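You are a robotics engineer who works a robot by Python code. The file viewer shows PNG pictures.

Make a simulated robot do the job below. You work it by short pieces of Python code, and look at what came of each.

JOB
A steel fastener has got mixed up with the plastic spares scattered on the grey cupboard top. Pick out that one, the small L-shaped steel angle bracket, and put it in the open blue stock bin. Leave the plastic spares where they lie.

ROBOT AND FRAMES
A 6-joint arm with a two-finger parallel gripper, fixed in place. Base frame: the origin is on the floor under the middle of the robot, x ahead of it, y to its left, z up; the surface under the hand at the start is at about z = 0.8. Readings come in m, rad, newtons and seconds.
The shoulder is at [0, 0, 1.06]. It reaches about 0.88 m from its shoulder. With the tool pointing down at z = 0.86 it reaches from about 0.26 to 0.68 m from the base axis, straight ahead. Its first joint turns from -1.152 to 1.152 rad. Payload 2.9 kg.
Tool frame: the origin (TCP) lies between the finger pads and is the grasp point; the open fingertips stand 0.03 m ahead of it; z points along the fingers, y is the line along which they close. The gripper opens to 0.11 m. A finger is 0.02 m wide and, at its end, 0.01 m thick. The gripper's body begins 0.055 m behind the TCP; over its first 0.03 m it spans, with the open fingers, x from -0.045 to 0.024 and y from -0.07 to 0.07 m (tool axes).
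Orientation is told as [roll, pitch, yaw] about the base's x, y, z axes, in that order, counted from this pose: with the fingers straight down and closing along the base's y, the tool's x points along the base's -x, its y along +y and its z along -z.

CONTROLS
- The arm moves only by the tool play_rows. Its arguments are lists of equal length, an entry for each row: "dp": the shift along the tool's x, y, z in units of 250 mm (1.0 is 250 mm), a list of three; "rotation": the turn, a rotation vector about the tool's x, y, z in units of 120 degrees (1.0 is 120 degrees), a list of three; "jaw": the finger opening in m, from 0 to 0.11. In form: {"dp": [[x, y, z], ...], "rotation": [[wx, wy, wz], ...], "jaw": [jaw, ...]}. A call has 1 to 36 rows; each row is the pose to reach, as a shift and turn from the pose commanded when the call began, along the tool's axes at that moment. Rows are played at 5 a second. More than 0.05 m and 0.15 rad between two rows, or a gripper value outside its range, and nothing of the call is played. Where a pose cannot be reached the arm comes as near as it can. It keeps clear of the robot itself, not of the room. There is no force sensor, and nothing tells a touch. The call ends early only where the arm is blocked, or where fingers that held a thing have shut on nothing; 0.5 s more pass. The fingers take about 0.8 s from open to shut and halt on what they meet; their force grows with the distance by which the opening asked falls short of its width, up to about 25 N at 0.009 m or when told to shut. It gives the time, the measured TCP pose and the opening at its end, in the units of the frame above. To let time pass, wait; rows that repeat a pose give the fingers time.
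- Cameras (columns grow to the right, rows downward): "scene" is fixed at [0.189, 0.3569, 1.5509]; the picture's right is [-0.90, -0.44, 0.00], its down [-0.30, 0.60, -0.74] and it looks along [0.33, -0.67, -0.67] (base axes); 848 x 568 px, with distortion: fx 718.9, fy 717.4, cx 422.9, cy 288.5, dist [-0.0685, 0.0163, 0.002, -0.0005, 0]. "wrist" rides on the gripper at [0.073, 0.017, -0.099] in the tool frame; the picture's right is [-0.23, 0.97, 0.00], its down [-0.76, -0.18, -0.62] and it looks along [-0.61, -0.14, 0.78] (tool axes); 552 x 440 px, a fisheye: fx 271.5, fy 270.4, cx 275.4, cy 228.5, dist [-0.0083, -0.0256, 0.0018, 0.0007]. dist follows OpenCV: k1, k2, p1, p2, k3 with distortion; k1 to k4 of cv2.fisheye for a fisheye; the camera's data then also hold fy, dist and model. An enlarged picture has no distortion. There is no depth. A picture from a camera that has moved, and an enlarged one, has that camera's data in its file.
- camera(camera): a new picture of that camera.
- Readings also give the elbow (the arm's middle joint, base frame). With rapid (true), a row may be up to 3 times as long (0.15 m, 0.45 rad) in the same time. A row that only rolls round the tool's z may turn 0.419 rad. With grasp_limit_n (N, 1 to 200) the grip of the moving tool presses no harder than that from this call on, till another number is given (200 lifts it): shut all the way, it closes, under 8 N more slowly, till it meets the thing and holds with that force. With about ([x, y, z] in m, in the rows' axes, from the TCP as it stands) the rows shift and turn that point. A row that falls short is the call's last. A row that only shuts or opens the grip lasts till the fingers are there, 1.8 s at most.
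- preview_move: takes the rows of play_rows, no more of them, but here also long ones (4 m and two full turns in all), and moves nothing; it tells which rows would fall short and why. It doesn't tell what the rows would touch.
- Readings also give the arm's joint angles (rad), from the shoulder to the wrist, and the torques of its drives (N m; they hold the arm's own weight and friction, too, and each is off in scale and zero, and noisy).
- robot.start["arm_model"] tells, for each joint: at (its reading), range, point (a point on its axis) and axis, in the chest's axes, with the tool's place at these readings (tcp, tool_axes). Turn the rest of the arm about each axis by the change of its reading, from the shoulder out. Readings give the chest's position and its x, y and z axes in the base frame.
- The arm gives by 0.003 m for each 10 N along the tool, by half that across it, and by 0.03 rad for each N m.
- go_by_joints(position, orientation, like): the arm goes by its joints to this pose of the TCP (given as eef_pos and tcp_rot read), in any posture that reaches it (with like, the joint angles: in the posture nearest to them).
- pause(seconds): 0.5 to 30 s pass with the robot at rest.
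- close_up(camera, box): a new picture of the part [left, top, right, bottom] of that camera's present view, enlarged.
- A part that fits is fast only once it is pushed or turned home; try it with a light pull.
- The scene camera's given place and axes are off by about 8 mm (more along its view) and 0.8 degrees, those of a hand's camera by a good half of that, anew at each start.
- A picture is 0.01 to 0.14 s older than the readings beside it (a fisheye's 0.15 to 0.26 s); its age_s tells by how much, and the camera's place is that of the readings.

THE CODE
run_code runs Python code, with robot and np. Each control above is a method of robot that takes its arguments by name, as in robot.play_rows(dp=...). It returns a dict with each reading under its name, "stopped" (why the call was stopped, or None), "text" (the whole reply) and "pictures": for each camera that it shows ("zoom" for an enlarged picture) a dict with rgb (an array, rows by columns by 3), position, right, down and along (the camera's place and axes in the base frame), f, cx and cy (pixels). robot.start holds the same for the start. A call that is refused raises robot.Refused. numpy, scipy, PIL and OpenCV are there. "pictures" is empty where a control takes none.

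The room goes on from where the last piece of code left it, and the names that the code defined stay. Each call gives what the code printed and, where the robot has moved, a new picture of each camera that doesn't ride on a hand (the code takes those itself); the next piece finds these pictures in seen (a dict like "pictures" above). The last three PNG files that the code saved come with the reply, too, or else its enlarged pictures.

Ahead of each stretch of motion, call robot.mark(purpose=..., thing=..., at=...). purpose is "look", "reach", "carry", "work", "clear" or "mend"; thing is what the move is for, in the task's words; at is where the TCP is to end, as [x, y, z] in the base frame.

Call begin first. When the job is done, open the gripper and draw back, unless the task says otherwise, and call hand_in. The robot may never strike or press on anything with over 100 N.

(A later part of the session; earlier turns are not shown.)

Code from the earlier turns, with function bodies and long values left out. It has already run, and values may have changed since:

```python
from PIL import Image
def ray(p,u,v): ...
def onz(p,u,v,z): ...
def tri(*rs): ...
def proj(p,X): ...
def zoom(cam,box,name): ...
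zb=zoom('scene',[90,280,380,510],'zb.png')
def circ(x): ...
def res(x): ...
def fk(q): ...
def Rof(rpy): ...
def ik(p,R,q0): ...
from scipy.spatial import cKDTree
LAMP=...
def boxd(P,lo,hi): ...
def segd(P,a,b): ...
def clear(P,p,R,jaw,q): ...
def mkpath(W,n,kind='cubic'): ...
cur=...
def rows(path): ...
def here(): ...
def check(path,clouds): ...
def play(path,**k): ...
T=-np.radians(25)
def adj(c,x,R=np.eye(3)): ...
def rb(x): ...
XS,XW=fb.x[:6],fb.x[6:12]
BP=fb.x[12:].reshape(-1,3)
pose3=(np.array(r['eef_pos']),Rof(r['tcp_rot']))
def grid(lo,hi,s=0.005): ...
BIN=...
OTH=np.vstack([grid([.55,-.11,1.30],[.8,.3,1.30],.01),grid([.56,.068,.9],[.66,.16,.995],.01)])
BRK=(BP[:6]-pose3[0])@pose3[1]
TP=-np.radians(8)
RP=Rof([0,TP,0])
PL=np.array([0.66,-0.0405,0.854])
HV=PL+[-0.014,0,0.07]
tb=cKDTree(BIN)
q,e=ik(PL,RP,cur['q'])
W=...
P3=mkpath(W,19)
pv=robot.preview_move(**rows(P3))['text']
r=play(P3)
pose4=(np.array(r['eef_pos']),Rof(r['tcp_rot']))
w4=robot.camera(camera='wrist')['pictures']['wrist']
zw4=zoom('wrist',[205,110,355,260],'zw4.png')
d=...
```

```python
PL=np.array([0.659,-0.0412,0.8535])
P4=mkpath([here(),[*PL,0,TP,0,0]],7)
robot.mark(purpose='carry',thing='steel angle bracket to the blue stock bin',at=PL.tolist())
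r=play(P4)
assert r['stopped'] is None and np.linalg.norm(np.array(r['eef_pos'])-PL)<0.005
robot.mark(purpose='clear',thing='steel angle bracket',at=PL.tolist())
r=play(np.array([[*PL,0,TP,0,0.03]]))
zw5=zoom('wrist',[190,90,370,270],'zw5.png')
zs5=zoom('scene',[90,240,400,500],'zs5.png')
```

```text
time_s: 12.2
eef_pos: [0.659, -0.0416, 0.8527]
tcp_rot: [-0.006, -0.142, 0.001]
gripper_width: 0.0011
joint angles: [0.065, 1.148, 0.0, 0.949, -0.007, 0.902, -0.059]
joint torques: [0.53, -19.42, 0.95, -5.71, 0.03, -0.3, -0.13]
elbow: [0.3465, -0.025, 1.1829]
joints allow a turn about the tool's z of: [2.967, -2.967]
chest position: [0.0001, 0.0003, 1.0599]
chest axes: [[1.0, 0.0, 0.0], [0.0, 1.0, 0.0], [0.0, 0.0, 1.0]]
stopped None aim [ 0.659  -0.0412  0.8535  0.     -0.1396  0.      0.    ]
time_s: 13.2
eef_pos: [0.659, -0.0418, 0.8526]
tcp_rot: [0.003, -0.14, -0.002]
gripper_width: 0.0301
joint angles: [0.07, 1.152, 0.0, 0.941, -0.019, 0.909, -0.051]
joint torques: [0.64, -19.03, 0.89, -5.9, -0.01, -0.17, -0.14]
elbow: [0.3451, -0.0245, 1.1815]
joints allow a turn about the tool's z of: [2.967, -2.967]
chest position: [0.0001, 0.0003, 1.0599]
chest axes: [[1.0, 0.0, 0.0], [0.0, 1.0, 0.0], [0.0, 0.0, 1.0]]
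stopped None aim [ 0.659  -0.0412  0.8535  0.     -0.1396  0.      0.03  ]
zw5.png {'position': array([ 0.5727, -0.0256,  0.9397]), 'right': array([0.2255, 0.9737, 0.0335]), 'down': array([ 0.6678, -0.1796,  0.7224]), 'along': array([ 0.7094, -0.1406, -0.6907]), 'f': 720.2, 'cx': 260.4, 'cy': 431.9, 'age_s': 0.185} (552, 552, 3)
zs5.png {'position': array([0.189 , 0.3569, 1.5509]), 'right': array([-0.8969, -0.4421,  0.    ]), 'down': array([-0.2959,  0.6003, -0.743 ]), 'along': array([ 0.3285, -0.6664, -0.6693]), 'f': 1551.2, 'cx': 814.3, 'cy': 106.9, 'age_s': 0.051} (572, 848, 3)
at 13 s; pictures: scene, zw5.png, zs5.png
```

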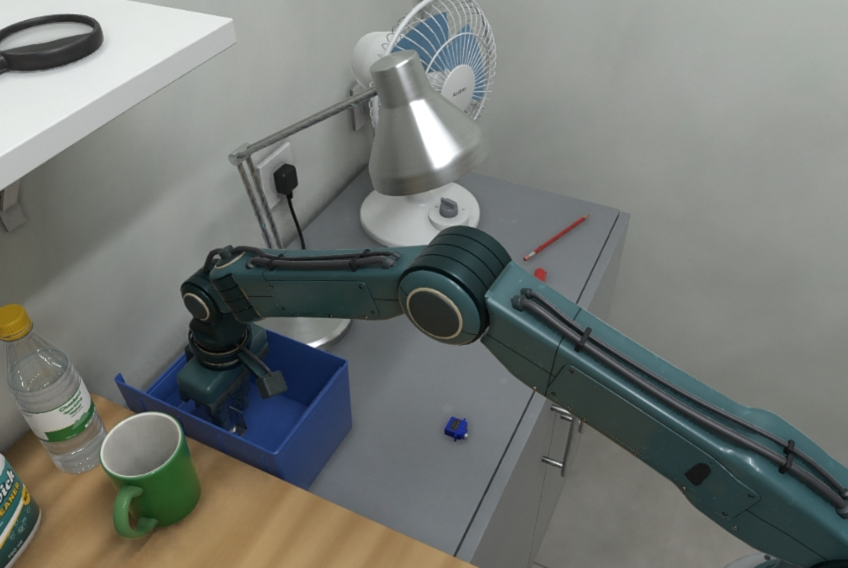

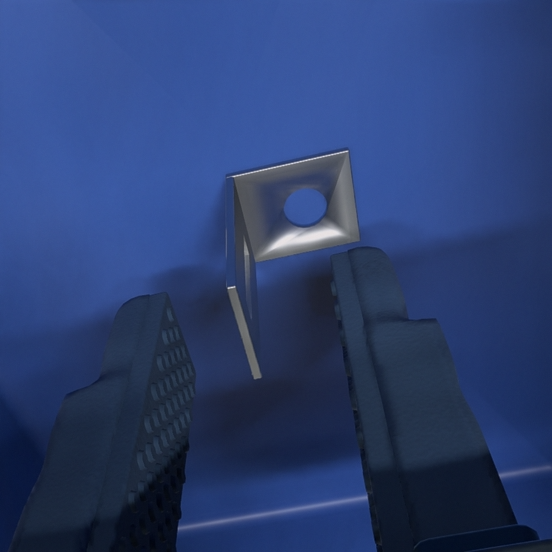

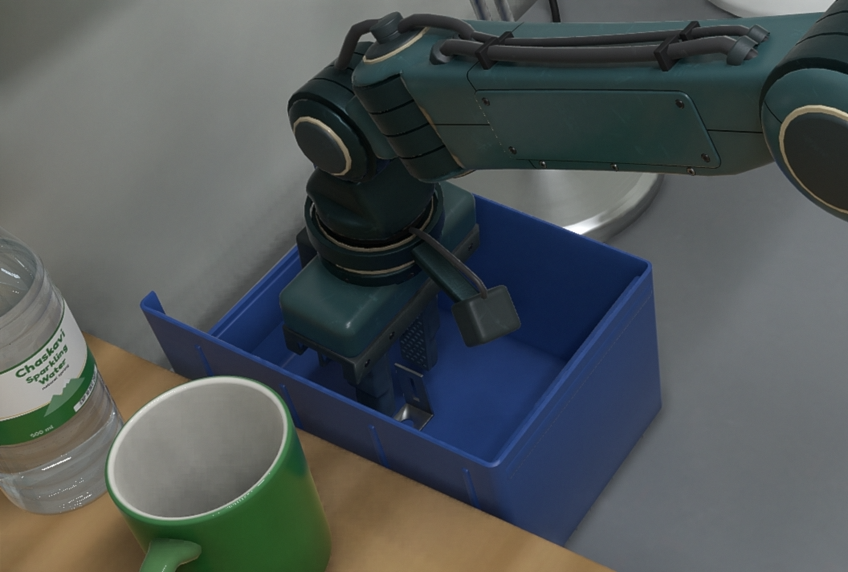

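```python
END=[0.53,-0.04,1.025]
W=[here(),[0.648,-0.0412,0.92,0,TP,0,0.03],[0.607,-0.0412,0.985,0,TP*1.3,0,0.06],[*END,0,TP*1.7,0,0.11]]
P5=mkpath(W,12);check(P5,[LAMP,BIN,OTH])
q=cur['q'].copy();m=[]
for r_ in P5:
    q,_=ik(r_[:3],Rof(r_[3:6]),q);m.append([clear(c,r_[:3],Rof(r_[3:6]),r_[6],q).min() for c in (LAMP,BIN,OTH)])
m=np.min(m,0);print(m);assert m[0]>0.03 and m[1]>0.009 and m[2]>0.025
assert 'every row is in reach' in robot.preview_move(**rows(P5))['text']
robot.mark(purpose='clear',thing='blue stock bin',at=END)
r=play(P5)
w6=robot.camera(camera='wrist')['pictures']['wrist'];Image.fromarray(w6['rgb']).resize((1104,880),Image.LANCZOS).save('w6.png')
zs6=zoom('scene',[90,280,380,510],'zs6.png')
zs7=zoom('scene',[410,310,550,450],'zs7.png')
```

```text
[ 0.659 -0.041  0.858 -0.14   0.     0.03 ] 0.005 [ 0.07  1.14  0.95 -0.02  0.91 -0.05] 0.0000 [0.262 0.199 0.205 0.147 0.084] [0.039 0.011 0.019 0.041 0.088] [0.08  0.052 0.065 0.059 0.066]
[ 0.657 -0.041  0.874 -0.14   0.     0.03 ] 0.016 [ 0.07  1.11  0.96 -0.02  0.93 -0.05] 0.0000 [0.249 0.187 0.195 0.142 0.083] [0.039 0.011 0.031 0.052 0.102] [0.08  0.052 0.065 0.059 0.074]
[ 0.654 -0.041  0.897 -0.14   0.     0.03 ] 0.024 [ 0.07  1.06  0.98 -0.02  0.96 -0.05] 0.0000 [0.232 0.171 0.18  0.135 0.083] [0.039 0.025 0.05  0.071 0.123] [0.08  0.052 0.065 0.063 0.089]
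[ 0.648 -0.041  0.921 -0.14   0.     0.03 ] 0.025 [ 0.07  1.01  1.01 -0.02  0.98 -0.05] 0.0000 [0.213 0.154 0.166 0.128 0.084] [0.039 0.048 0.072 0.091 0.146] [0.08  0.052 0.069 0.072 0.084]
[ 0.638 -0.041  0.945 -0.148  0.     0.035] 0.025 [ 0.07  0.94  1.07 -0.02  0.98 -0.05] 0.0000 [0.192 0.137 0.153 0.122 0.087] [0.036 0.07  0.093 0.112 0.168] [0.078 0.052 0.079 0.084 0.067]
[ 0.624 -0.041  0.966 -0.164  0.     0.047] 0.025 [ 0.07  0.87  1.16 -0.02  0.95 -0.05] 0.0000 [0.17  0.121 0.143 0.115 0.09 ] [0.032 0.091 0.112 0.132 0.186] [0.072 0.057 0.094 0.086 0.052]
[ 0.607 -0.041  0.985 -0.181  0.     0.06 ] 0.025 [ 0.07  0.79  1.25 -0.02  0.92 -0.06] 0.0000 [0.147 0.107 0.136 0.107 0.093] [0.036 0.109 0.129 0.144 0.2  ] [0.065 0.065 0.11  0.069 0.041]
[ 0.588 -0.041  0.999 -0.196  0.     0.072] 0.025 [ 0.08  0.71  1.36 -0.02  0.88 -0.06] 0.0000 [0.126 0.094 0.131 0.099 0.094] [0.046 0.123 0.145 0.153 0.211] [0.059 0.075 0.128 0.055 0.036]
[ 0.566 -0.041  1.011 -0.212  0.     0.086] 0.025 [ 0.08  0.63  1.47 -0.03  0.83 -0.06] 0.0000 [0.107 0.085 0.13  0.092 0.093] [0.054 0.133 0.161 0.162 0.221] [0.052 0.086 0.147 0.047 0.035]
[ 0.546 -0.04   1.019 -0.226  0.     0.099] 0.021 [ 0.08  0.56  1.56 -0.03  0.79 -0.06] 0.0000 [0.092 0.08  0.132 0.088 0.092] [0.062 0.141 0.175 0.17  0.229] [0.045 0.096 0.163 0.049 0.038]
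[ 0.533 -0.04   1.024 -0.235  0.     0.108] 0.013 [ 0.09  0.52  1.62 -0.03  0.77 -0.06] 0.0000 [0.084 0.078 0.134 0.086 0.093] [0.066 0.147 0.184 0.175 0.235] [0.041 0.103 0.174 0.053 0.043]
[ 0.53  -0.04   1.025 -0.237  0.     0.11 ] 0.004 [ 0.09  0.51  1.63 -0.03  0.76 -0.06] 0.0000 [0.081 0.078 0.135 0.086 0.093] [0.068 0.149 0.186 0.176 0.237] [0.041 0.105 0.177 0.055 0.044]
[0.0783 0.0108 0.0354]
time_s: 16.0
eef_pos: [0.5305, -0.041, 1.0232]
tcp_rot: [-0.002, -0.231, 0.0]
gripper_width: 0.11
joint angles: [0.086, 0.518, 0.0, 1.625, -0.024, 0.768, -0.065]
joint torques: [1.08, -13.77, 0.98, -5.91, -0.04, -0.19, -0.18]
elbow: [0.2045, -0.0197, 1.3641]
joints allow a turn about the tool's z of: [2.967, -2.793]
chest position: [0.0001, 0.0003, 1.0599]
chest axes: [[1.0, 0.0, 0.0], [0.0, 1.0, 0.0], [0.0, 0.0, 1.0]]
stopped None aim [ 0.53   -0.04    1.025   0.     -0.2374  0.      0.11  ]
zs6.png {'position': array([0.189 , 0.3569, 1.5509]), 'right': array([-0.8969, -0.4421,  0.    ]), 'down': array([-0.2959,  0.6003, -0.743 ]), 'along': array([ 0.3285, -0.6664, -0.6693]), 'f': 1751.8, 'cx': 889.4, 'cy': 21.7, 'age_s': 0.028} (572, 848, 3)
zs7.png {'position': array([0.189 , 0.3569, 1.5509]), 'right': array([-0.8969, -0.4421,  0.    ]), 'down': array([-0.2959,  0.6003, -0.743 ]), 'along': array([ 0.3285, -0.6664, -0.6693]), 'f': 2915.4, 'cx': 191.2, 'cy': -87.5, 'age_s': 0.028} (572, 848, 3)
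at 16 s; pictures: scene, w6.png, zs6.png, zs7.png
```

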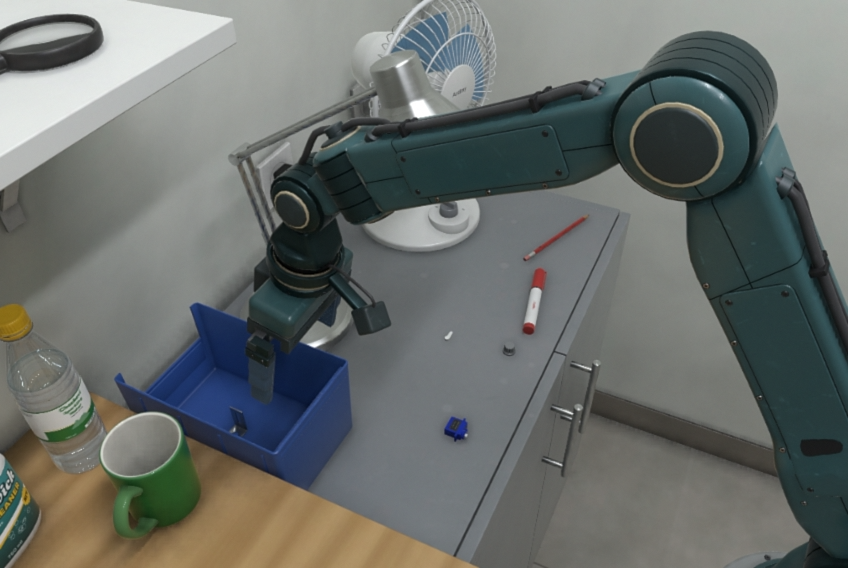

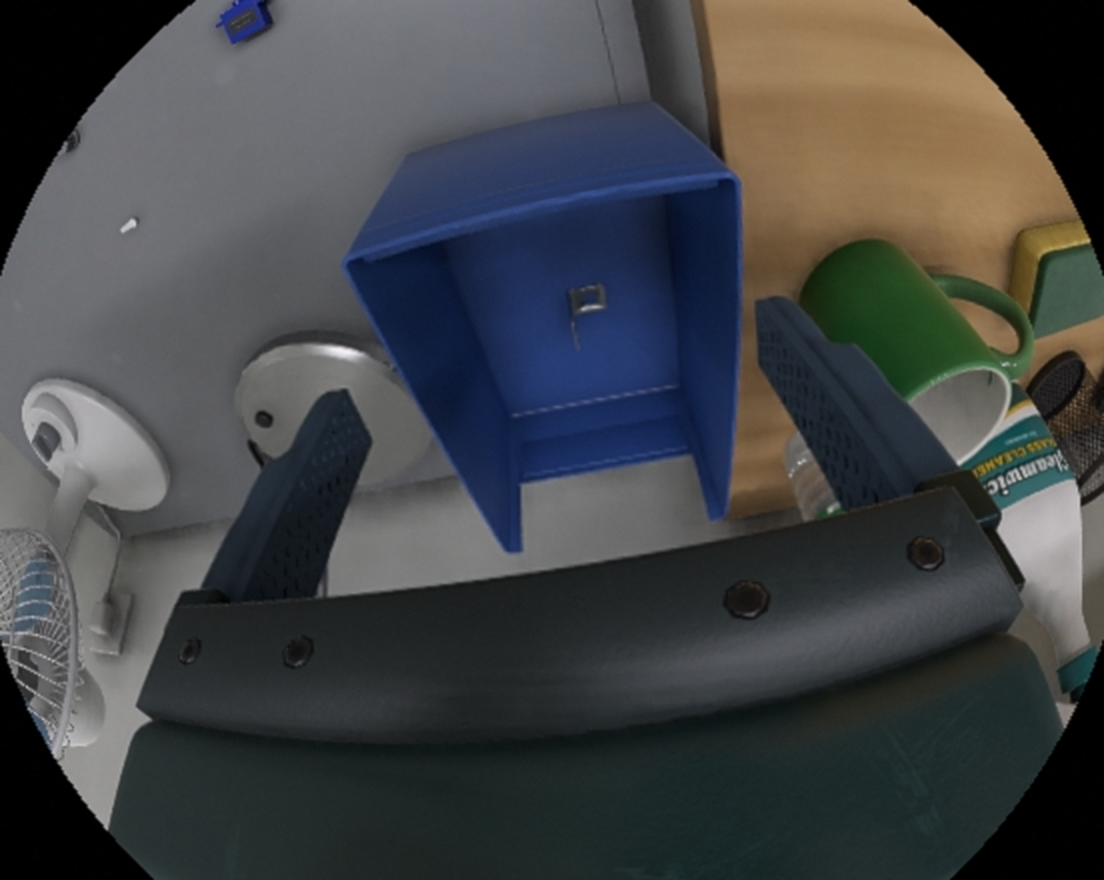

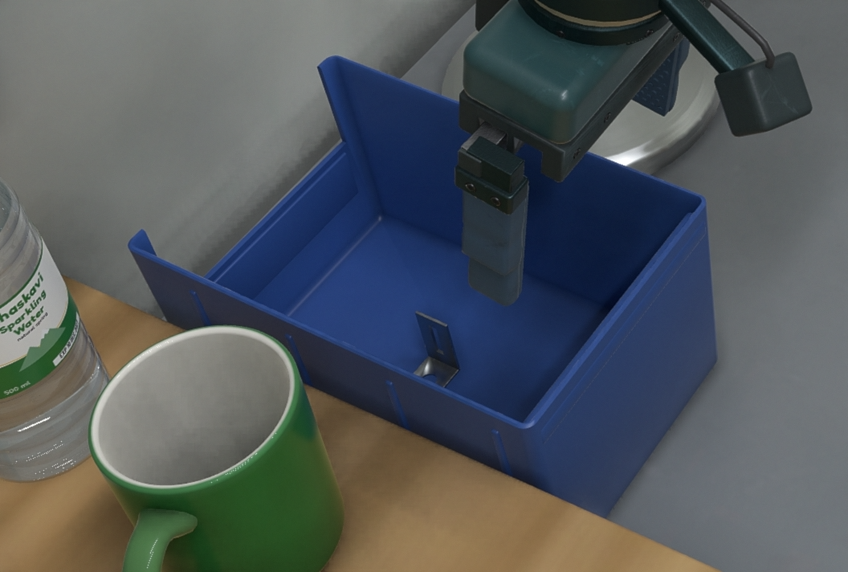

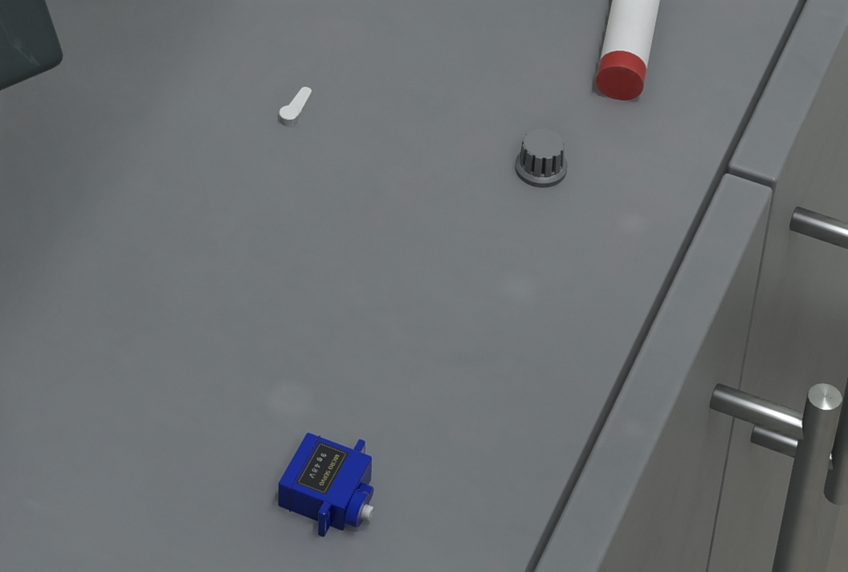

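Request:
hand_in()

```text
Handed in.
```

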